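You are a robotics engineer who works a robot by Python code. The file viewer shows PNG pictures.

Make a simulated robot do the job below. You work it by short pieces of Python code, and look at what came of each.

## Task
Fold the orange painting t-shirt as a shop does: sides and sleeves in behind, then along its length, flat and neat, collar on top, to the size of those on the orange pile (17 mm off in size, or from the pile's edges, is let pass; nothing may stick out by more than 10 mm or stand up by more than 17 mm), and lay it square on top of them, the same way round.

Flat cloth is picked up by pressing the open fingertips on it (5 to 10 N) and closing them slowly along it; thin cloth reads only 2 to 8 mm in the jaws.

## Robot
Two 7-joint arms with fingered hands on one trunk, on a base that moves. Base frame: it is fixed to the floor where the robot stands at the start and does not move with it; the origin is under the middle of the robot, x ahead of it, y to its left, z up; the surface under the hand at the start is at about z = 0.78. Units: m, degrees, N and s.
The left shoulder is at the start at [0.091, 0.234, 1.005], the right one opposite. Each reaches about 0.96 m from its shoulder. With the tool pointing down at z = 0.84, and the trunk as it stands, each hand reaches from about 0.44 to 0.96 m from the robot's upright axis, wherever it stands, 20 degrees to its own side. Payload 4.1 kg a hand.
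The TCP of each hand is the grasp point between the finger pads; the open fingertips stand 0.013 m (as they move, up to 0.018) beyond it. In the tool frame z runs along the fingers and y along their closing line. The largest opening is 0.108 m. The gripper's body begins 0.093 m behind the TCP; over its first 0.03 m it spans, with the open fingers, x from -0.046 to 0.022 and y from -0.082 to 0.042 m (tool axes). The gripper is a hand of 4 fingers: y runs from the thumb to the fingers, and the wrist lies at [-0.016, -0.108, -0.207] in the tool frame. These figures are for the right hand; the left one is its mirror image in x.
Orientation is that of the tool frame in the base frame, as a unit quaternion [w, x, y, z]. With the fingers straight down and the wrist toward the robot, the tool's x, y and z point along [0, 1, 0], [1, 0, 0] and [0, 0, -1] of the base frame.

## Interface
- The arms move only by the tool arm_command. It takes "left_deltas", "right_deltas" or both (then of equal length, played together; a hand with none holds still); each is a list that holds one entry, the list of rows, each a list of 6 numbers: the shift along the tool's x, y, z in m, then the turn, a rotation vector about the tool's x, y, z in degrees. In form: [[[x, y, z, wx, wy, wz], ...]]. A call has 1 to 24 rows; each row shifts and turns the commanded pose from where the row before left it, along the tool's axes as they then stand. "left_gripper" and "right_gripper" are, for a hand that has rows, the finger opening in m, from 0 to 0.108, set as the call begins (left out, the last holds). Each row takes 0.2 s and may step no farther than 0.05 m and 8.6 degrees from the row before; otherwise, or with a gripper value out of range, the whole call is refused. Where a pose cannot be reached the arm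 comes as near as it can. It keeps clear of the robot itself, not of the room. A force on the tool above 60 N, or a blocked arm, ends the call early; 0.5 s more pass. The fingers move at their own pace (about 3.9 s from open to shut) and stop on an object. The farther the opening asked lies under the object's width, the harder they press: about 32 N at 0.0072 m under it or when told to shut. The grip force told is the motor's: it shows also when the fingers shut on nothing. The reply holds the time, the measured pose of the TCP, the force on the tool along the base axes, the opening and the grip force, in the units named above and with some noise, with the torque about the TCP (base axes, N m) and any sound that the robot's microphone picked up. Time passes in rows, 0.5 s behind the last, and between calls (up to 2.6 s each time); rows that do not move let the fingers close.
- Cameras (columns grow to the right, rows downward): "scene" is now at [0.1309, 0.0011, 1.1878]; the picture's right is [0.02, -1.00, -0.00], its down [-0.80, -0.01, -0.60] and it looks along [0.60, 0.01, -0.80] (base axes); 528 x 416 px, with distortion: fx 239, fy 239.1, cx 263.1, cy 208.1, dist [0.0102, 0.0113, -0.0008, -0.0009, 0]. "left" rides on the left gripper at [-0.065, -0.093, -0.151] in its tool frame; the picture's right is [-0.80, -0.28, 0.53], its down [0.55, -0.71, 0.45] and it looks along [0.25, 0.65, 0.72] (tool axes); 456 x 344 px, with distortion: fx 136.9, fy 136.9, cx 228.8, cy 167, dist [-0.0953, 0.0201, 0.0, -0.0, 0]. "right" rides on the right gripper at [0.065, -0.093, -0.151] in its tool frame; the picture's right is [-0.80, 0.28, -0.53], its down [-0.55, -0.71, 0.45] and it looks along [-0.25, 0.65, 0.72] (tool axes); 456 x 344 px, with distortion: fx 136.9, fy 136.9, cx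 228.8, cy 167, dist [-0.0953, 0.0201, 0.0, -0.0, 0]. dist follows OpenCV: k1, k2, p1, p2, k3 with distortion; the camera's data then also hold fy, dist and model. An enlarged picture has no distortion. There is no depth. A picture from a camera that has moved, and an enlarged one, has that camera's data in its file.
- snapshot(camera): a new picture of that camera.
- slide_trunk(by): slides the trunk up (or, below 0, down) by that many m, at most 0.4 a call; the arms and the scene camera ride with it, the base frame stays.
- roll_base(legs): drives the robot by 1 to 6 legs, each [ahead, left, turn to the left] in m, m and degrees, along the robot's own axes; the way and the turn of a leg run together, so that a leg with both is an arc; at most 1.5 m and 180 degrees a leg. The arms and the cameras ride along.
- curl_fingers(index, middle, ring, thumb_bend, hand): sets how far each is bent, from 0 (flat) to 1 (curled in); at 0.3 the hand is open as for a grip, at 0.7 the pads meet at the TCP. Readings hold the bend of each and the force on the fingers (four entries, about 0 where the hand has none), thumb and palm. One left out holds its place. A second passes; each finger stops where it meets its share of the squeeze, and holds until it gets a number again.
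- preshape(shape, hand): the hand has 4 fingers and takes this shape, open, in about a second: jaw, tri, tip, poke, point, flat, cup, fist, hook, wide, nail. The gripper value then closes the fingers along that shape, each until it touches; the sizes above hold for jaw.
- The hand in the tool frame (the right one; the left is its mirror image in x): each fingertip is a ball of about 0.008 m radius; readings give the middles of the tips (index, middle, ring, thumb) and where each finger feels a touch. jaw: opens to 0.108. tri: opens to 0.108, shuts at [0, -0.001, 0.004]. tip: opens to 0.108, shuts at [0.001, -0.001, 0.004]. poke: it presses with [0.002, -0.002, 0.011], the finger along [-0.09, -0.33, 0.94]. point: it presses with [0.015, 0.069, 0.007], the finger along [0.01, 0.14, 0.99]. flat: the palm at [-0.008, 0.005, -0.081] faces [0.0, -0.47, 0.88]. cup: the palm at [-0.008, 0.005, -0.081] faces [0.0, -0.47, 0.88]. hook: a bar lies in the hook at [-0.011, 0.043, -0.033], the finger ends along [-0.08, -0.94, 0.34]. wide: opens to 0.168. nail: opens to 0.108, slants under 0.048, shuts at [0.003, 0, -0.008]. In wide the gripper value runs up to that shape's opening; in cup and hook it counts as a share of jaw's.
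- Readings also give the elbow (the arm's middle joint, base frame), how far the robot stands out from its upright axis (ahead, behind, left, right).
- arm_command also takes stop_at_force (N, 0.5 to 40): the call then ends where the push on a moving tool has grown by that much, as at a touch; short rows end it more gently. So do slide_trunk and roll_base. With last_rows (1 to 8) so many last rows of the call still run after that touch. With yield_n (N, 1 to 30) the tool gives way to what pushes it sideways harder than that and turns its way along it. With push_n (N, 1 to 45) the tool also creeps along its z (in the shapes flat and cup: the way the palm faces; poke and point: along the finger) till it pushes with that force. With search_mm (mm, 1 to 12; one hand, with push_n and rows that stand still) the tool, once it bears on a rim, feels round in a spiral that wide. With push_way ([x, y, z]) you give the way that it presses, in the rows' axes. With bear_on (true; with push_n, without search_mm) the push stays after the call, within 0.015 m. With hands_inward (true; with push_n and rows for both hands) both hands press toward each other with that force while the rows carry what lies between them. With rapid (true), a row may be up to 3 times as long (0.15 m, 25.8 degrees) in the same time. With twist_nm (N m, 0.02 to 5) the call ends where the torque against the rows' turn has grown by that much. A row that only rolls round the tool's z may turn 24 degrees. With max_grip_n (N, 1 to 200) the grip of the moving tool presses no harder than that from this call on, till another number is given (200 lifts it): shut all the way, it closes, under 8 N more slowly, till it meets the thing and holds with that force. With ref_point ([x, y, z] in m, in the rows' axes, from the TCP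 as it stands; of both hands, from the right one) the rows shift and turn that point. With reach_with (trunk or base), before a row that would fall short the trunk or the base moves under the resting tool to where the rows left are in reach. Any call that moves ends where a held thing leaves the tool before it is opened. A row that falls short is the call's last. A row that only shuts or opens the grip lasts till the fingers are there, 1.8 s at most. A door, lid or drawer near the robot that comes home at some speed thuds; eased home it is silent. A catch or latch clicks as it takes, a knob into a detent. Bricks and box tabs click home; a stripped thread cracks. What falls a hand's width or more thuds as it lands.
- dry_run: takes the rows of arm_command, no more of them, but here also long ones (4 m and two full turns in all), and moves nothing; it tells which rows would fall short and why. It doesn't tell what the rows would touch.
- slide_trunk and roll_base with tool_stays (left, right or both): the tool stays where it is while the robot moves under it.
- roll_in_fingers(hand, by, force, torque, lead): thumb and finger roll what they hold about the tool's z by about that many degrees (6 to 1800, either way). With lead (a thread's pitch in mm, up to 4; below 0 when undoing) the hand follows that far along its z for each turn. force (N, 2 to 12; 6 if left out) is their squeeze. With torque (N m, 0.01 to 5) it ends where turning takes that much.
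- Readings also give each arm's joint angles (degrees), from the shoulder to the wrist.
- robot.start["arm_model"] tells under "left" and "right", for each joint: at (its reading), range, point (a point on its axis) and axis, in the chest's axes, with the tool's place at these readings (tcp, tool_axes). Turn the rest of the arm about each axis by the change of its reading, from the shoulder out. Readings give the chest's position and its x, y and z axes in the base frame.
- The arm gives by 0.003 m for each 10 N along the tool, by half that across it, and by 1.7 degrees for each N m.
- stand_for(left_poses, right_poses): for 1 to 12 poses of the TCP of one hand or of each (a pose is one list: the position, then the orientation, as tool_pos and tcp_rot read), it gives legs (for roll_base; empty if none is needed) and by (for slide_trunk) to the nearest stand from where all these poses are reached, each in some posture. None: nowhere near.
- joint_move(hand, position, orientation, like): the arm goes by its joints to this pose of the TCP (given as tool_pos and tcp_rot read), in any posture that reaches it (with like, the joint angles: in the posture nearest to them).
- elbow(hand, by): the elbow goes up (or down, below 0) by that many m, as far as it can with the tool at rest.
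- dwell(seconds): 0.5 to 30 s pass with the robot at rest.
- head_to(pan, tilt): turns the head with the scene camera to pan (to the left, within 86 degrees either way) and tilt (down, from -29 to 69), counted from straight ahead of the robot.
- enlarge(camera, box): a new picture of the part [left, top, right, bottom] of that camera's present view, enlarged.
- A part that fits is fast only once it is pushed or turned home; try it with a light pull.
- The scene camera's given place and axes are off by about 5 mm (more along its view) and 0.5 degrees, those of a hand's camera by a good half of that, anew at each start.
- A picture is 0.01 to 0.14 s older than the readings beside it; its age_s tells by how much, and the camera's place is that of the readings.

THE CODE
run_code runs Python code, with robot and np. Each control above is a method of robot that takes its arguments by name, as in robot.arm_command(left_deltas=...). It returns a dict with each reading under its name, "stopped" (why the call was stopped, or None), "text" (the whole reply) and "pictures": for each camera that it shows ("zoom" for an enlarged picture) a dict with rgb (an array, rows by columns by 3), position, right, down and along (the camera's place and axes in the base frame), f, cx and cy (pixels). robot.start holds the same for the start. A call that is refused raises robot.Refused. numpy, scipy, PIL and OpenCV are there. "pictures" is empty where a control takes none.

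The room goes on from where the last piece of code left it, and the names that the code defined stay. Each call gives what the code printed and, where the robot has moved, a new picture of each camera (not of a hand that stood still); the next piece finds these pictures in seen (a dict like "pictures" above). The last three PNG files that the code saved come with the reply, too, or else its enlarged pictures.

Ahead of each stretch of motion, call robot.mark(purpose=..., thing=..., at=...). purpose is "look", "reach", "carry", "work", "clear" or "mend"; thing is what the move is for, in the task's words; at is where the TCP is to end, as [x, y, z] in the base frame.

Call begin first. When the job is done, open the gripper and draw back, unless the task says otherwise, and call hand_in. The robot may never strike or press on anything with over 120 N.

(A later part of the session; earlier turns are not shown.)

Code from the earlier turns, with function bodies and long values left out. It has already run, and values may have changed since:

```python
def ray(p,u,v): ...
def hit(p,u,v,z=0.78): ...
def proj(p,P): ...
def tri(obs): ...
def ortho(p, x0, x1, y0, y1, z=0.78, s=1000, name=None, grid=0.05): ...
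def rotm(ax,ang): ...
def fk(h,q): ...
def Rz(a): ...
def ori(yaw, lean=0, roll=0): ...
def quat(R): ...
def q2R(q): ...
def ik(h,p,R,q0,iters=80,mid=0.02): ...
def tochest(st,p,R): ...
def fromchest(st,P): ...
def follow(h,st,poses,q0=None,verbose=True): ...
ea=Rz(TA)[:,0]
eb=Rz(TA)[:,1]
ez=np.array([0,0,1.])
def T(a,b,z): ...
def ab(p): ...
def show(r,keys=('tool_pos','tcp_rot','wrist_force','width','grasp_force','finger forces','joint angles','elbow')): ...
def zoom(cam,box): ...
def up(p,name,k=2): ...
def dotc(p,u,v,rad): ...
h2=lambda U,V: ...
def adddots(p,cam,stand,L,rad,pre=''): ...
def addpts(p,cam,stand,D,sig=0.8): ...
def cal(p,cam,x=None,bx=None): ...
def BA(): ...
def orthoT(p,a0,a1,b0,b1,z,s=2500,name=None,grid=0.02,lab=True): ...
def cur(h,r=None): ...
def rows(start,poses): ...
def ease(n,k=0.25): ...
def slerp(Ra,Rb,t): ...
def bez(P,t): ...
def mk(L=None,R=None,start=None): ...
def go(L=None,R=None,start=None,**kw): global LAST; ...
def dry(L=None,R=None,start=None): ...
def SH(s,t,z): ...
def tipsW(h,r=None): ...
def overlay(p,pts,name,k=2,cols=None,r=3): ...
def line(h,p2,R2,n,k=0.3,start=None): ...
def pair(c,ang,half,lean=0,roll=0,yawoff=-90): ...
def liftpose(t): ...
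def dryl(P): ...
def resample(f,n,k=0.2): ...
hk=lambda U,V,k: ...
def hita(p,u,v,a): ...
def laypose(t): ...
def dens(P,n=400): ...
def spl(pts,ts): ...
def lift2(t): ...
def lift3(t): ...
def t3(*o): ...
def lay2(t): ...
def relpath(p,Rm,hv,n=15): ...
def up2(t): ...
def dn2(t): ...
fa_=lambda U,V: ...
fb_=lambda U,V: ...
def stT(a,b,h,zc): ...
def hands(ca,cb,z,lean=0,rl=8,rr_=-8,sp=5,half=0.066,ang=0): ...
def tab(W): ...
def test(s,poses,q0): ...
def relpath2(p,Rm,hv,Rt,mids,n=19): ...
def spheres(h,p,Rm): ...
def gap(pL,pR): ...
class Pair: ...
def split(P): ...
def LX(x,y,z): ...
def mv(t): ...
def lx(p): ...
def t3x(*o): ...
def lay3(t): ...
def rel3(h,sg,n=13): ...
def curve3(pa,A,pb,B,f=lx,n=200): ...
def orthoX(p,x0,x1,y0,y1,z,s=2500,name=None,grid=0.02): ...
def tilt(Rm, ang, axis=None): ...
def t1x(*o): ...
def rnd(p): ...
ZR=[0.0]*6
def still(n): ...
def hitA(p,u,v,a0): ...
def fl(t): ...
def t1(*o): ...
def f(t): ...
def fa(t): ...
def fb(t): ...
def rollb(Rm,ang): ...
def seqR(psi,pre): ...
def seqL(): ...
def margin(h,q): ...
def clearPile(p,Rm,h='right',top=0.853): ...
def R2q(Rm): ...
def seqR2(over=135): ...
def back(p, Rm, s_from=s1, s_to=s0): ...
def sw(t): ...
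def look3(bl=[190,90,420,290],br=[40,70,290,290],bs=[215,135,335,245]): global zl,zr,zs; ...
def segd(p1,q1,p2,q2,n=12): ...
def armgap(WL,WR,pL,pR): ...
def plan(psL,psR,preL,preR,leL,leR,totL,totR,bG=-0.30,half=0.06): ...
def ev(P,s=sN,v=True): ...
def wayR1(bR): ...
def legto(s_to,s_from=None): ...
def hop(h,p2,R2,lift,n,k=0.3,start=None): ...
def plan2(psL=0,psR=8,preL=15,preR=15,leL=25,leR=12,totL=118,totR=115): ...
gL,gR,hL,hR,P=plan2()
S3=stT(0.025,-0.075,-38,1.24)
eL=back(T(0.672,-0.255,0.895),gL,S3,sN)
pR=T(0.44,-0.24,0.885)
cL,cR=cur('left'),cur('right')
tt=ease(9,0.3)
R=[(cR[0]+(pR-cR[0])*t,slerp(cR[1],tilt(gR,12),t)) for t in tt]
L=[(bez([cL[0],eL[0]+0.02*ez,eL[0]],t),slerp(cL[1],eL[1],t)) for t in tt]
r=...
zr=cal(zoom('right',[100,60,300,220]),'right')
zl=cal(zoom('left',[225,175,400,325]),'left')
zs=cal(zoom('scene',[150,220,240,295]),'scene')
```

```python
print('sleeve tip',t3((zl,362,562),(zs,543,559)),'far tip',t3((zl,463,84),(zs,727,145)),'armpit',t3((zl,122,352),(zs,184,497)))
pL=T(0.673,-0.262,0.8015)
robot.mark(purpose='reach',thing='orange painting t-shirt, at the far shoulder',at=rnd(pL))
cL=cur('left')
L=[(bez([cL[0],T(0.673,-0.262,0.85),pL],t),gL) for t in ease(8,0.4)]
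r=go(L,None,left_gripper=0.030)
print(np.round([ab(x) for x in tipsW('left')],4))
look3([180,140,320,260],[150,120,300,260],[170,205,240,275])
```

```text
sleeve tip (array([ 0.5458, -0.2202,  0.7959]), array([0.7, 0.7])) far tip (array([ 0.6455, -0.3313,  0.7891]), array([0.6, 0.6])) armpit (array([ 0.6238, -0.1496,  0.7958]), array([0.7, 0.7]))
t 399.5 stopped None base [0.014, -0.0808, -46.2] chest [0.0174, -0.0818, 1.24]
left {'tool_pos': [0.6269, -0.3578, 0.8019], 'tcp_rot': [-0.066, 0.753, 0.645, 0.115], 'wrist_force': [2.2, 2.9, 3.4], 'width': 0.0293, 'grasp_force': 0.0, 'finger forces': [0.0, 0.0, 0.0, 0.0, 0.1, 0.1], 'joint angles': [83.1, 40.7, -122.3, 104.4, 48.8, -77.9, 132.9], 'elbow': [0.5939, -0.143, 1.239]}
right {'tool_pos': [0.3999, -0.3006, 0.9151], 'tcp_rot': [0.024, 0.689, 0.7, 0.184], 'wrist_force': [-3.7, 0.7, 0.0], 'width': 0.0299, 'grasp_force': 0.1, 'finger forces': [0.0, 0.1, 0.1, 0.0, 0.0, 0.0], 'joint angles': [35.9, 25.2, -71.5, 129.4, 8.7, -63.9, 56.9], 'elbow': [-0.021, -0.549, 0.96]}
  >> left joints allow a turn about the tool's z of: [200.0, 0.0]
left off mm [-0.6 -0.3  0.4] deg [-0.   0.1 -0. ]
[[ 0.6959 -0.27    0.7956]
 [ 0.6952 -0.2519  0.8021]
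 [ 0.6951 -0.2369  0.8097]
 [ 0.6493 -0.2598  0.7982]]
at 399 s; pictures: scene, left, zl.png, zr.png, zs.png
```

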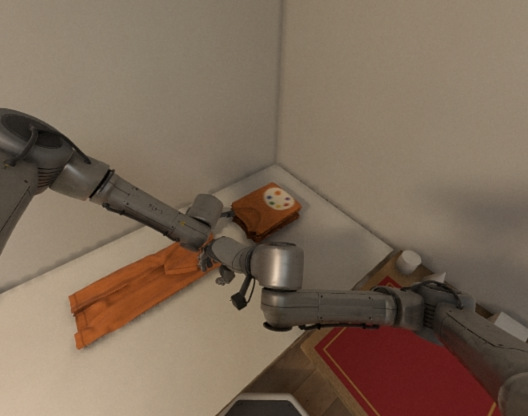

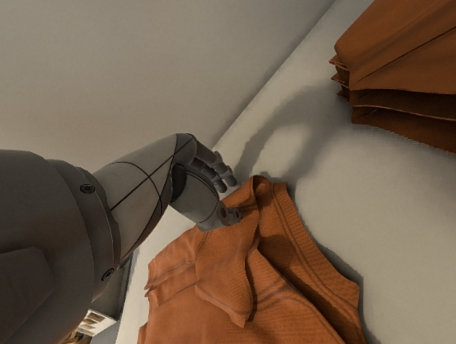

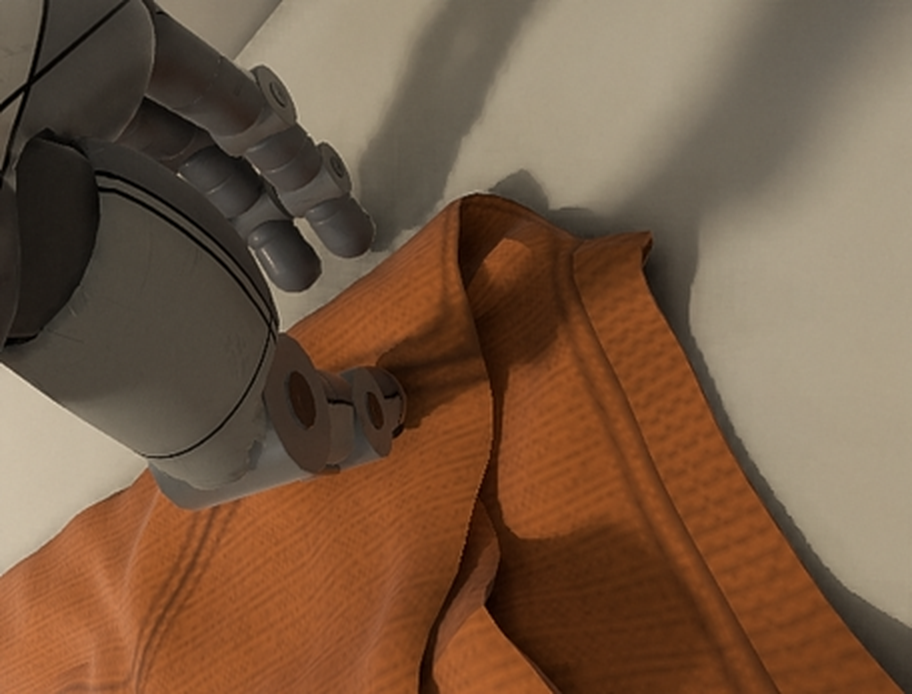

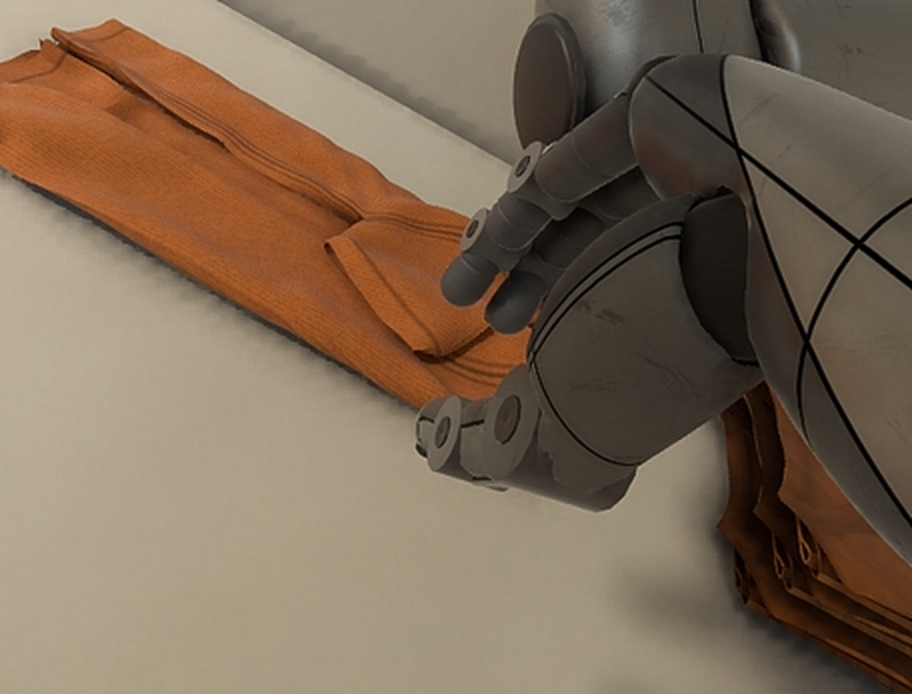

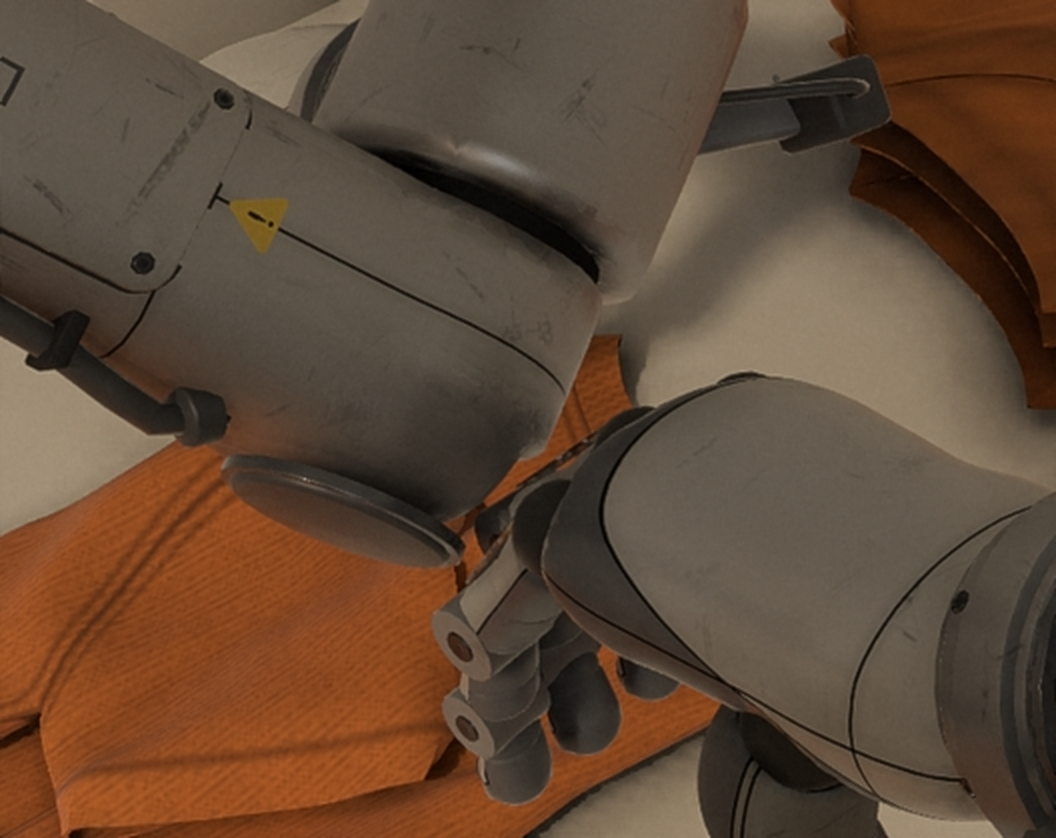

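```python
robot.mark(purpose='work',thing='orange painting t-shirt: pinch the far shoulder',at=rnd(cur('left')[0]))
wd=lambda h:[float(v) for v in cur(h)[1].T@(-ez)]
r=go(line('left',T(0.672,-0.262,0.7975),gL,2,0.5),None)
r=robot.arm_command(left_deltas=still(4),push_n=6,push_way=wd('left'));LAST=r;show(r)
r=robot.arm_command(left_deltas=still(7),push_n=6,push_way=wd('left'),left_gripper=0,max_grip_n=11);LAST=r;show(r)
print(np.round([ab(x) for x in tipsW('left')],4))
zl=cal(zoom('left',[180,140,320,260]),'left');up(zl,'zl.png',2)
```

```text
t 400.5 stopped None base [0.014, -0.0807, -46.2] chest [0.0176, -0.0817, 1.2399]
left {'tool_pos': [0.627, -0.3573, 0.7976], 'tcp_rot': [-0.067, 0.753, 0.645, 0.114], 'wrist_force': [2.2, 0.3, 5.1], 'width': 0.0293, 'grasp_force': 0.0, 'finger forces': [0.0, 0.0, 0.1, 0.1, 0.0, 0.0], 'joint angles': [87.0, 38.2, -128.6, 104.1, 51.0, -73.2, 136.5], 'elbow': [0.585, -0.1629, 1.256]}
right {'tool_pos': [0.4001, -0.3006, 0.9151], 'tcp_rot': [0.024, 0.689, 0.7, 0.184], 'wrist_force': [-3.4, 1.0, -0.8], 'width': 0.0299, 'grasp_force': 0.0, 'finger forces': [0.0, 0.0, 0.0, 0.1, 0.1, 0.1], 'joint angles': [35.9, 25.2, -71.5, 129.4, 8.7, -63.9, 56.9], 'elbow': [-0.021, -0.549, 0.96]}
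  >> left joints allow a turn about the tool's z of: [200.0, 0.0]
left off mm [0.5 0.1 0.1] deg [-0.   0.3 -0. ]
t 401.4 stopped None base [0.014, -0.0807, -46.2] chest [0.0172, -0.0817, 1.2399]
left {'tool_pos': [0.6266, -0.3574, 0.7972], 'tcp_rot': [-0.067, 0.753, 0.645, 0.114], 'wrist_force': [2.6, 0.5, 6.5], 'width': 0.0299, 'grasp_force': 0.0, 'finger forces': [0.0, 0.1, 0.0, 0.1, 0.0, 0.1], 'joint angles': [86.9, 38.2, -128.5, 104.1, 51.0, -73.2, 136.4], 'elbow': [0.585, -0.1629, 1.256]}
right {'tool_pos': [0.3999, -0.3006, 0.9151], 'tcp_rot': [0.024, 0.689, 0.7, 0.184], 'wrist_force': [-2.9, 0.8, -0.4], 'width': 0.0299, 'grasp_force': 0.0, 'finger forces': [0.0, 0.1, 0.0, 0.1, 0.0, 0.0], 'joint angles': [35.9, 25.2, -71.5, 129.4, 8.7, -63.8, 56.9], 'elbow': [-0.021, -0.549, 0.96]}
  >> left joints allow a turn about the tool's z of: [200.0, 0.0]
t 404.8 stopped None base [0.014, -0.0807, -46.2] chest [0.0171, -0.0817, 1.2398]
left {'tool_pos': [0.6265, -0.3573, 0.7973], 'tcp_rot': [-0.067, 0.753, 0.645, 0.114], 'wrist_force': [1.3, 0.5, 5.8], 'width': 0.0, 'grasp_force': 11.3, 'finger forces': [0.1, 0.0, 0.0, 0.0, 0.0, 0.0], 'joint angles': [86.9, 38.2, -128.5, 104.1, 51.0, -73.3, 136.5], 'elbow': [0.585, -0.1629, 1.256]}
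right {'tool_pos': [0.3998, -0.3007, 0.9152], 'tcp_rot': [0.023, 0.689, 0.7, 0.185], 'wrist_force': [-3.0, 0.4, -1.3], 'width': 0.0299, 'grasp_force': 0.0, 'finger forces': [0.0, 0.0, 0.0, 0.0, 0.0, 0.1], 'joint angles': [35.9, 25.2, -71.5, 129.4, 8.7, -63.8, 56.9], 'elbow': [-0.021, -0.549, 0.96]}
  >> left joints allow a turn about the tool's z of: [200.0, 0.0]
[[ 0.6789 -0.2688  0.7898]
 [ 0.6779 -0.2518  0.7954]
 [ 0.6726 -0.2351  0.8026]
 [ 0.6637 -0.2616  0.7925]]
at 405 s; pictures: scene, left, zl.png
```

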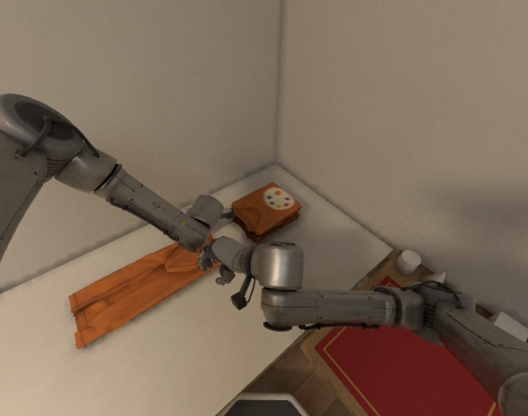

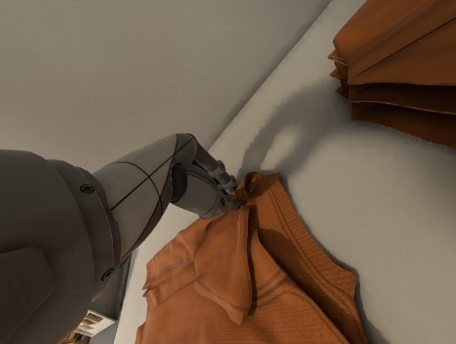

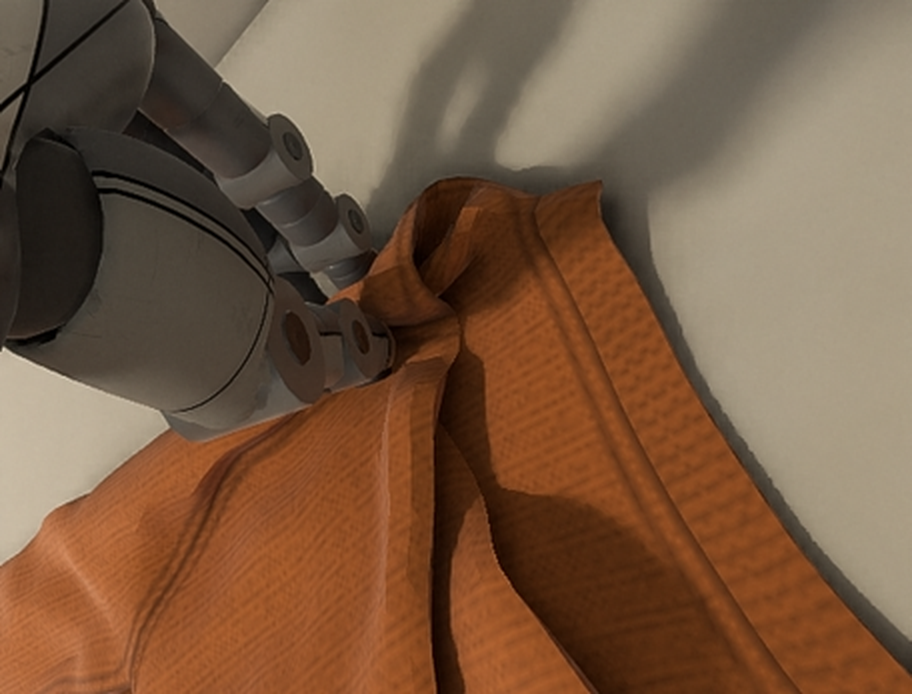

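```python
hL=tilt(gL,-30)
cL,cR=cur('left'),cur('right')
tt=ease(11,0.3)
L=[(cL[0]+(T(0.674,-0.262,0.807)-cL[0])*min(1,1.5*t),slerp(gL,hL,min(1,1.5*t))) for t in tt]
R=[(bez([cR[0],T(0.47,-0.238,0.885),T(0.545,-0.236,0.852)],t),slerp(cR[1],gR,t)) for t in tt]
print([round(gap(a,b),3) for a,b in zip(L,R)])
dry(L+[L[-1]]*2,R+[(T(0.545,-0.236,0.83),gR),(T(0.548,-0.236,0.80),gR)])
```

```text
[np.float64(0.036), np.float64(0.043), np.float64(0.055), np.float64(0.071), np.float64(0.087), np.float64(0.101), np.float64(0.103), np.float64(0.089), np.float64(0.078), np.float64(0.071), np.float64(0.068)]
every row is in reach
left fingertips at the last pose, as now bent (base frame): [[0.63, -0.366, 0.796], [0.634, -0.348, 0.801], [0.635, -0.333, 0.811], [0.619, -0.357, 0.806]]
right fingertips at the last pose, as now bent (base frame): [[0.531, -0.306, 0.799], [0.531, -0.323, 0.796], [0.531, -0.341, 0.795], [0.485, -0.314, 0.795]]
at 405 s; pictures: scene
```

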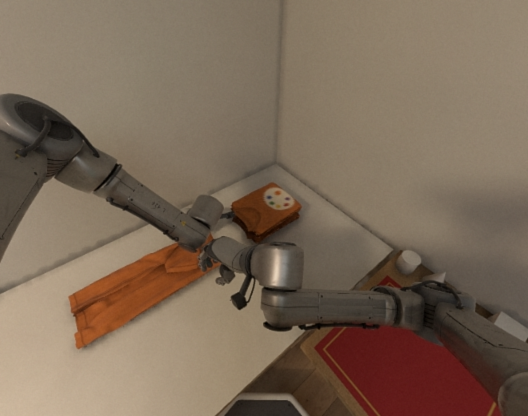

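```python
robot.mark(purpose='reach',thing='orange painting t-shirt, at the near shoulder and the sleeve tip',at=rnd(T(0.548,-0.236,0.80)))
r=go(L,R,right_gripper=0.028)
print(ab(np.array(LAST['left_elbow'])))
zr=cal(zoom('right',[150,130,300,270]),'right');up(zr,'zr.png',2)
zl=cal(zoom('left',[170,170,370,344]),'left');up(zl,'zl.png',2)
orthoT(zr,0.49,0.70,-0.36,-0.12,0.793,4000,'o.png')
```

```text
t 407.4 stopped None base [0.014, -0.0807, -46.2] chest [0.0185, -0.0818, 1.2383]
left {'tool_pos': [0.6289, -0.3579, 0.8058], 'tcp_rot': [-0.256, 0.754, 0.602, -0.055], 'wrist_force': [2.1, 3.2, 1.0], 'width': 0.0, 'grasp_force': 11.0, 'finger forces': [0.0, 0.0, 0.1, 0.0, 0.1, 0.0], 'joint angles': [84.2, 45.1, -115.1, 92.5, 81.4, -60.7, 97.7], 'elbow': [0.603, -0.123, 1.256]}
right {'tool_pos': [0.5048, -0.313, 0.8521], 'tcp_rot': [-0.059, 0.704, 0.697, 0.123], 'wrist_force': [-2.8, 1.7, 0.1], 'width': 0.0287, 'grasp_force': 0.1, 'finger forces': [0.0, 0.0, 0.0, 0.0, 0.0, 0.0], 'joint angles': [46.7, 15.0, -70.1, 103.8, 27.3, -58.8, 52.4], 'elbow': [0.076, -0.533, 0.99]}
  >> left joints allow a turn about the tool's z of: [120.0, -80.0]
  >> right joints allow a turn about the tool's z of: [80.0, -40.0]
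left off mm [ 0.4 -0.3 -1.2] deg [ 0.  -0.2 -0. ]
right off mm [0.1 0.1 0.1] deg [-0.1 -0.1  0.2]
[ 0.6145 -0.0336  1.256 ]
at 407 s; pictures: scene, right, left, zr.png, zl.png, o.png
```

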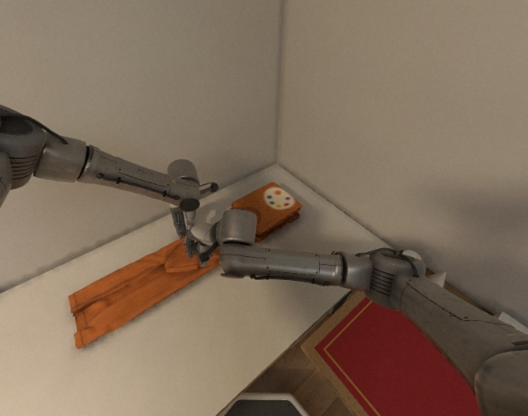

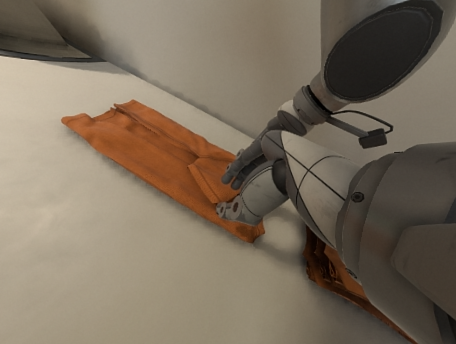

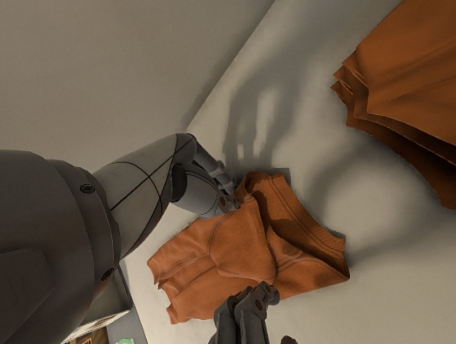

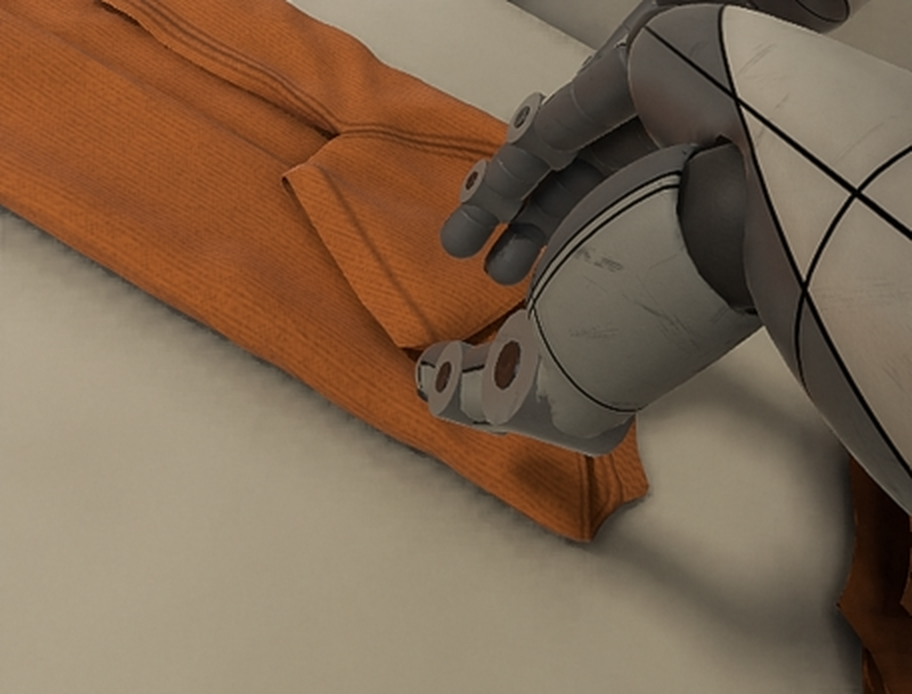

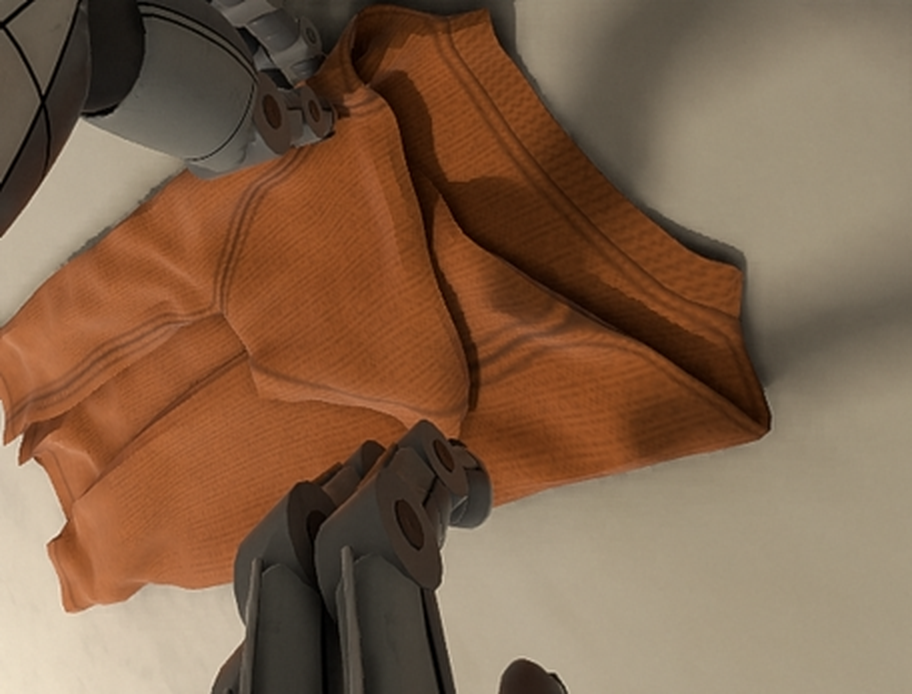

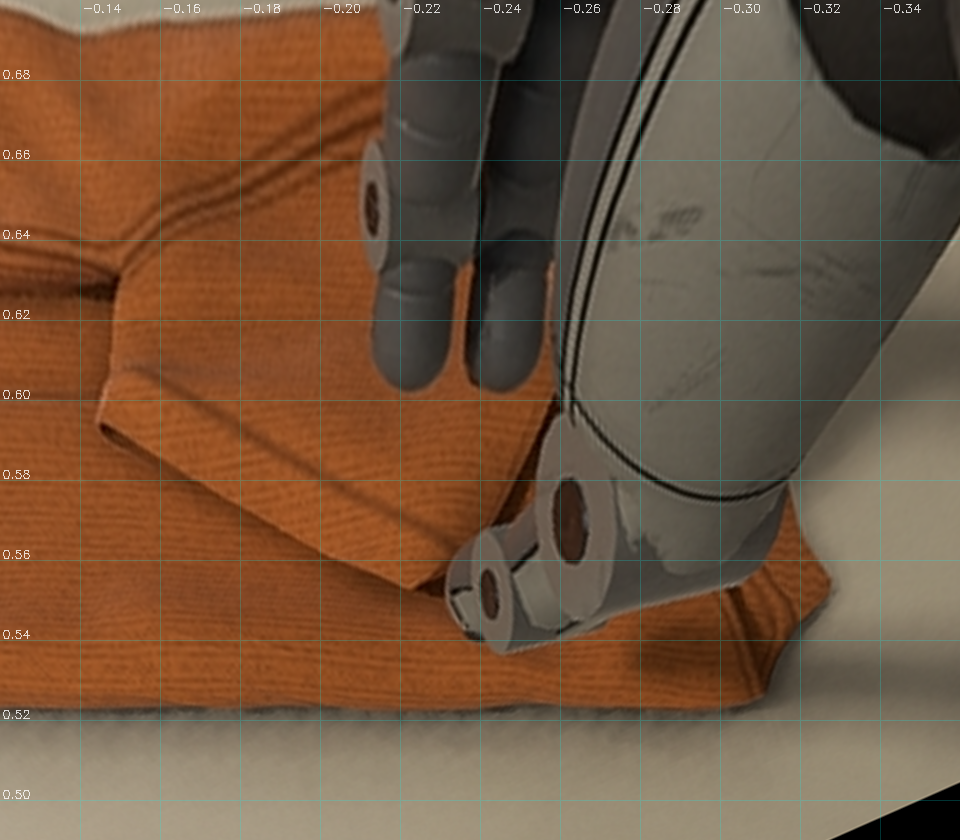

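```python
pR=T(0.5525,-0.232,0.8035)
cR=cur('right')
R=[(bez([cR[0],T(0.5525,-0.232,0.83),pR],t),gR) for t in ease(6,0.4)]
r=go(None,R,right_gripper=0.025)
r=robot.arm_command(right_deltas=still(5),push_n=7,push_way=wd('right'));LAST=r;show(r)
print(np.round([ab(x) for x in tipsW('right')],4))
zr=cal(zoom('right',[150,130,300,270]),'right');up(zr,'zr.png',2)
zl=cal(zoom('left',[170,170,370,344]),'left');up(zl,'zl.png',2)
```

```text
t 409.1 stopped None base [0.014, -0.0807, -46.2] chest [0.0185, -0.0817, 1.2405]
left {'tool_pos': [0.6289, -0.3579, 0.8058], 'tcp_rot': [-0.256, 0.754, 0.602, -0.055], 'wrist_force': [3.4, 2.1, 1.9], 'width': 0.0, 'grasp_force': 10.9, 'finger forces': [0.0, 0.0, 0.1, 0.1, 0.1, 0.0], 'joint angles': [84.0, 44.9, -115.1, 92.3, 81.3, -60.6, 97.7], 'elbow': [0.603, -0.123, 1.257]}
right {'tool_pos': [0.5126, -0.3103, 0.8034], 'tcp_rot': [-0.059, 0.707, 0.694, 0.121], 'wrist_force': [-1.8, 1.7, -0.9], 'width': 0.0258, 'grasp_force': 0.1, 'finger forces': [0.0, 0.0, 0.0, 0.1, 0.0, 0.0], 'joint angles': [44.1, 12.7, -72.5, 96.4, 24.4, -53.0, 51.4], 'elbow': [0.073, -0.514, 0.975]}
  >> right joints allow a turn about the tool's z of: [70.0, -40.0]
right off mm [-0.1 -0.1 -0.1] deg [-0.2  0.1 -0.3]
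t 410.6 stopped None base [0.014, -0.0807, -46.2] chest [0.0176, -0.0813, 1.2405]
left {'tool_pos': [0.6286, -0.3577, 0.806], 'tcp_rot': [-0.255, 0.754, 0.602, -0.055], 'wrist_force': [3.6, 1.8, 1.7], 'width': 0.0, 'grasp_force': 11.2, 'finger forces': [0.1, 0.0, 0.1, 0.0, 0.0, 0.0], 'joint angles': [84.0, 44.9, -115.1, 92.2, 81.4, -60.6, 97.6], 'elbow': [0.603, -0.124, 1.256]}
right {'tool_pos': [0.514, -0.3104, 0.7983], 'tcp_rot': [-0.056, 0.707, 0.694, 0.122], 'wrist_force': [-1.2, 1.2, 6.9], 'width': 0.0261, 'grasp_force': 0.1, 'finger forces': [0.0, 0.0, 0.0, 0.0, 0.0, 0.1], 'joint angles': [43.7, 12.4, -72.6, 95.4, 23.8, -52.0, 51.1], 'elbow': [0.073, -0.512, 0.973]}
  >> right joints allow a turn about the tool's z of: [60.0, -40.0]
[[ 0.5729 -0.2204  0.7982]
 [ 0.574  -0.2387  0.7932]
 [ 0.5771 -0.2564  0.7928]
 [ 0.5333 -0.2346  0.7934]]
at 411 s; pictures: scene, right, zr.png, zl.png
```

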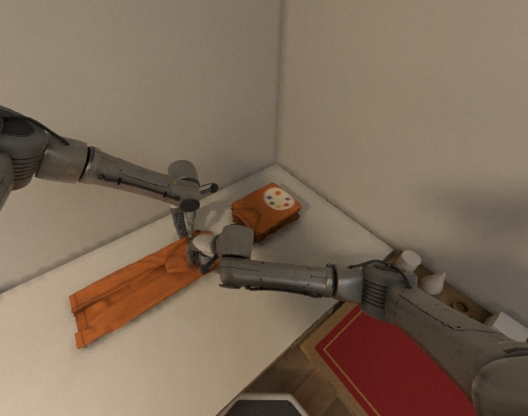

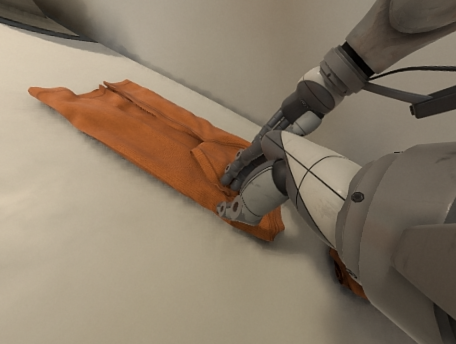

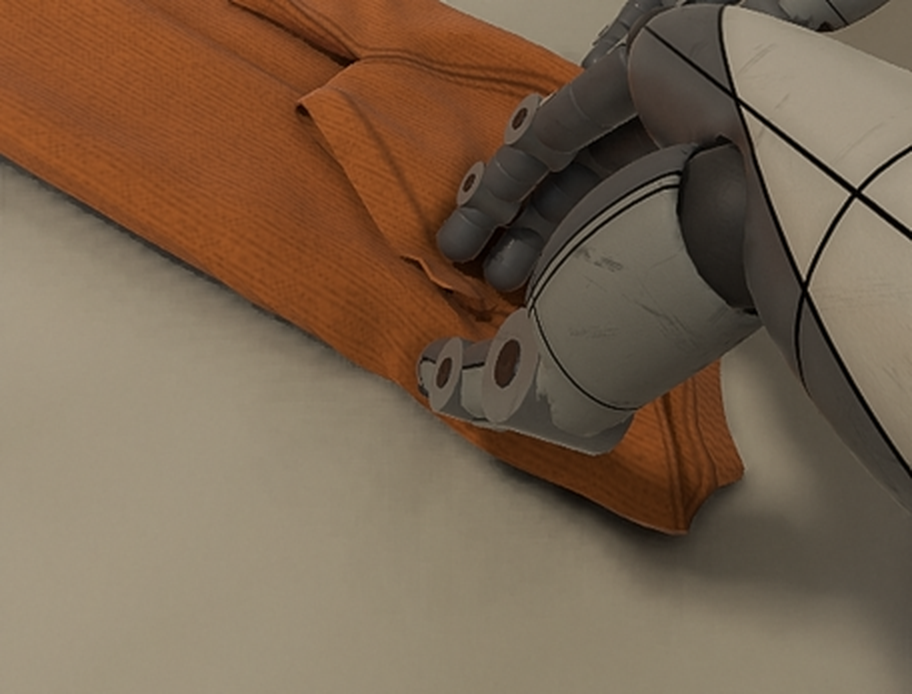

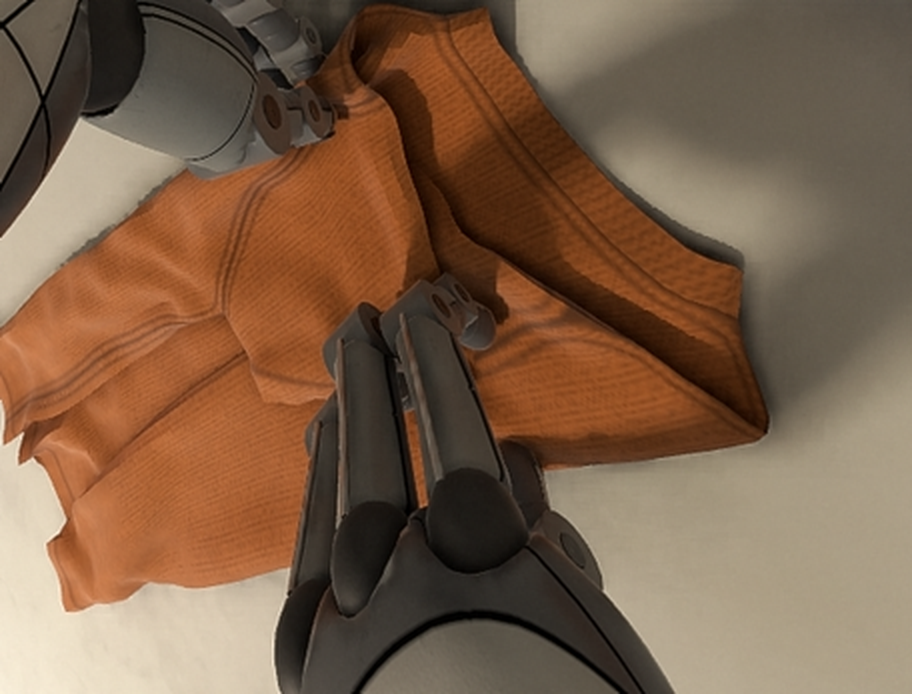

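```python
robot.mark(purpose='work',thing='orange painting t-shirt: pinch the near shoulder with the sleeve tip',at=rnd(T(0.561,-0.232,0.799)))
d=cur('right')[1].T@ea*0.0018
rows_=[[*map(float,d),0,0,0] for _ in range(5)]+[list(ZR)]*3
r=robot.arm_command(right_deltas=[rows_],push_n=7,push_way=wd('right'),right_gripper=0,max_grip_n=11);LAST=r;show(r)
print(np.round([ab(x) for x in tipsW('right')],4));print(np.round([ab(x) for x in tipsW('left')],4))
zr=cal(zoom('right',[150,130,300,270]),'right');up(zr,'zr.png',2)
zl=cal(zoom('left',[170,170,370,344]),'left');up(zl,'zl.png',2)
```

```text
t 412.8 stopped None base [0.014, -0.0807, -46.2] chest [0.018, -0.0813, 1.2404]
left {'tool_pos': [0.6287, -0.3578, 0.8059], 'tcp_rot': [-0.256, 0.754, 0.602, -0.055], 'wrist_force': [3.7, 2.8, 1.4], 'width': 0.0, 'grasp_force': 11.0, 'finger forces': [0.1, 0.0, 0.0, 0.0, 0.0, 0.0], 'joint angles': [84.0, 44.9, -115.1, 92.2, 81.4, -60.6, 97.6], 'elbow': [0.603, -0.124, 1.257]}
right {'tool_pos': [0.523, -0.311, 0.8001], 'tcp_rot': [-0.057, 0.706, 0.695, 0.122], 'wrist_force': [-2.3, 2.7, 6.2], 'width': 0.0, 'grasp_force': 10.8, 'finger forces': [0.1, 0.0, 0.1, 0.1, 0.0, 0.1], 'joint angles': [44.7, 11.5, -72.4, 93.8, 24.9, -51.8, 50.5], 'elbow': [0.081, -0.51, 0.976]}
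  >> right joints allow a turn about the tool's z of: [60.0, -40.0]
[[ 0.5654 -0.2193  0.7986]
 [ 0.5687 -0.2386  0.7954]
 [ 0.5675 -0.2578  0.7923]
 [ 0.5562 -0.2303  0.7965]]
[[ 0.6766 -0.2689  0.7959]
 [ 0.6785 -0.252   0.8014]
 [ 0.6774 -0.2353  0.8103]
 [ 0.6647 -0.2618  0.8058]]
at 413 s; pictures: scene, right, zr.png, zl.png
```

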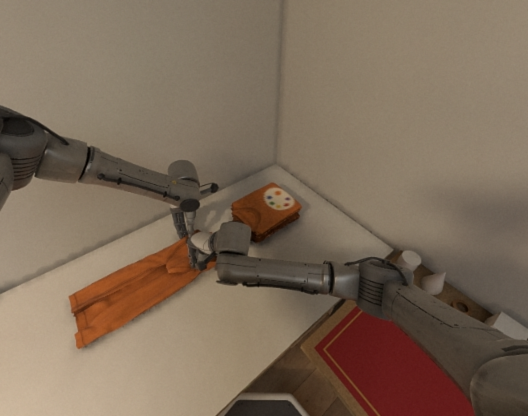

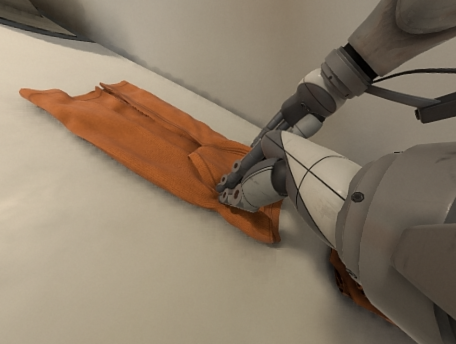

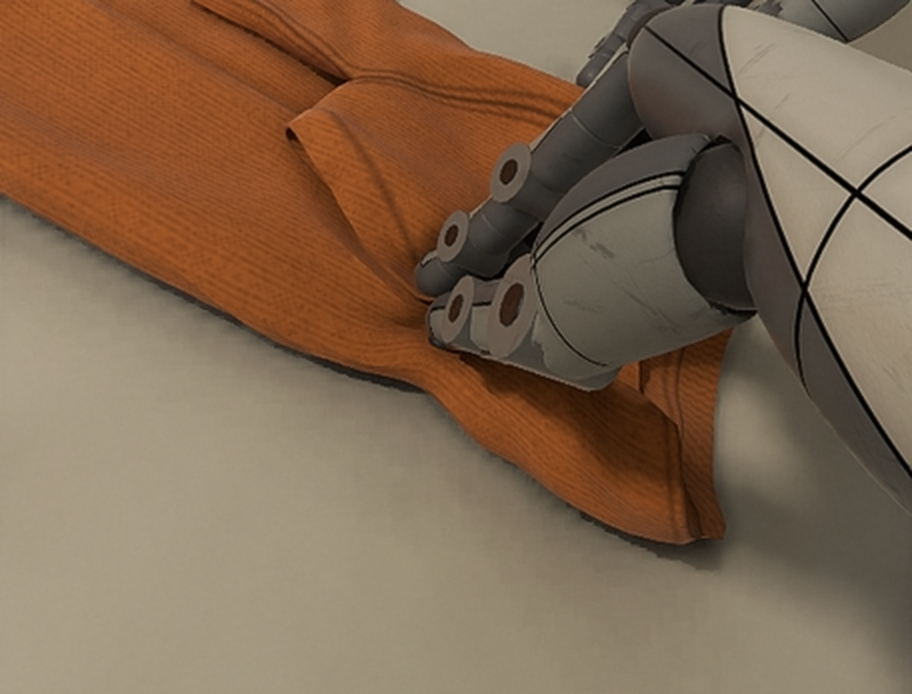

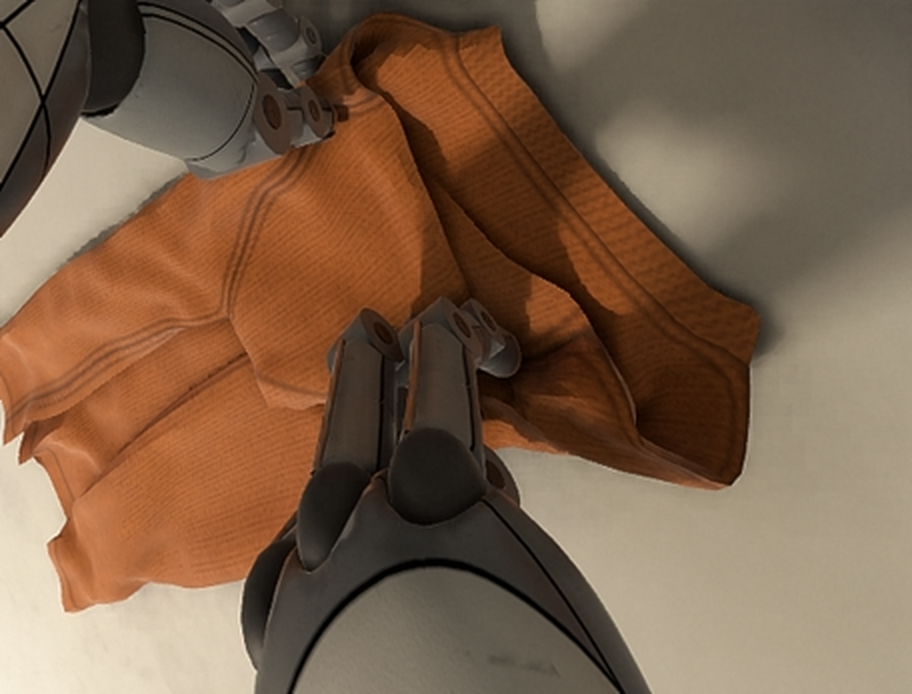

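```python
hR=tilt(gR,12)
AL,AR=0.667,0.555
def pair(b_,z_,ph,rollL,rollR,aL=None,aR=None,st=0.030):
    d=st*np.array([-np.cos(np.radians(ph)),np.sin(np.radians(ph))])
    return (T(AL if aL is None else aL,b_+d[0],z_+d[1]),rollb(hL,rollL)),(T(AR if aR is None else aR,b_,z_),rollb(hR,rollR))
cL,cR=cur('left'),cur('right')
eL,eR=pair(-0.275,0.89,35,30,30)
robot.mark(purpose='carry',thing='orange painting t-shirt, by its shoulders toward the orange pile',at=rnd(eR[0]))
tt=ease(10,0.35)
L=[(bez([cL[0],cL[0]+0.06*ez+0.005*eb,eL[0]],t),slerp(cL[1],eL[1],t)) for t in tt]
R=[(bez([cR[0],cR[0]+0.055*ez,eR[0]],t),slerp(cR[1],eR[1],t)) for t in tt]
print([round(np.linalg.norm(a[0]-b[0]),3) for a,b in zip(L,R)])
r=go(L,R)
look3([150,150,380,344],[60,80,320,300],[120,170,280,320])
```

```text
[np.float64(0.116), np.float64(0.116), np.float64(0.115), np.float64(0.115), np.float64(0.115), np.float64(0.115), np.float64(0.116), np.float64(0.116), np.float64(0.116), np.float64(0.116)]
t 416.1 stopped None base [0.014, -0.0807, -46.2] chest [0.0186, -0.0813, 1.2393]
left {'tool_pos': [0.6158, -0.3941, 0.9073], 'tcp_rot': [-0.078, 0.792, 0.557, -0.237], 'wrist_force': [1.6, 1.7, 1.7], 'width': 0.0, 'grasp_force': 10.7, 'finger forces': [0.0, 0.1, 0.0, 0.0, 0.0, 0.0], 'joint angles': [84.7, 63.7, -108.5, 110.8, 64.2, -40.9, 110.1], 'elbow': [0.627, -0.01, 1.3]}
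right {'tool_pos': [0.5083, -0.3538, 0.887], 'tcp_rot': [0.168, 0.669, 0.724, -0.026], 'wrist_force': [-3.8, 2.1, 0.6], 'width': 0.0, 'grasp_force': 11.1, 'finger forces': [0.0, 0.1, 0.1, 0.0, 0.1, 0.0], 'joint angles': [53.0, 14.7, -78.7, 107.1, 6.8, -72.5, 48.6], 'elbow': [0.101, -0.542, 1.019]}
  >> left joints allow a turn about the tool's z of: [160.0, -140.0]
  >> right joints allow a turn about the tool's z of: [70.0, -110.0]
left off mm [-0.3 -0.3  0.1] deg [ 0. -0. -0.]
right off mm [-0.6 -0.7 -3. ] deg [ 0.5  0.3 -0.2]
at 416 s; pictures: scene, right, left, zl.png, zr.png, zs.png
```

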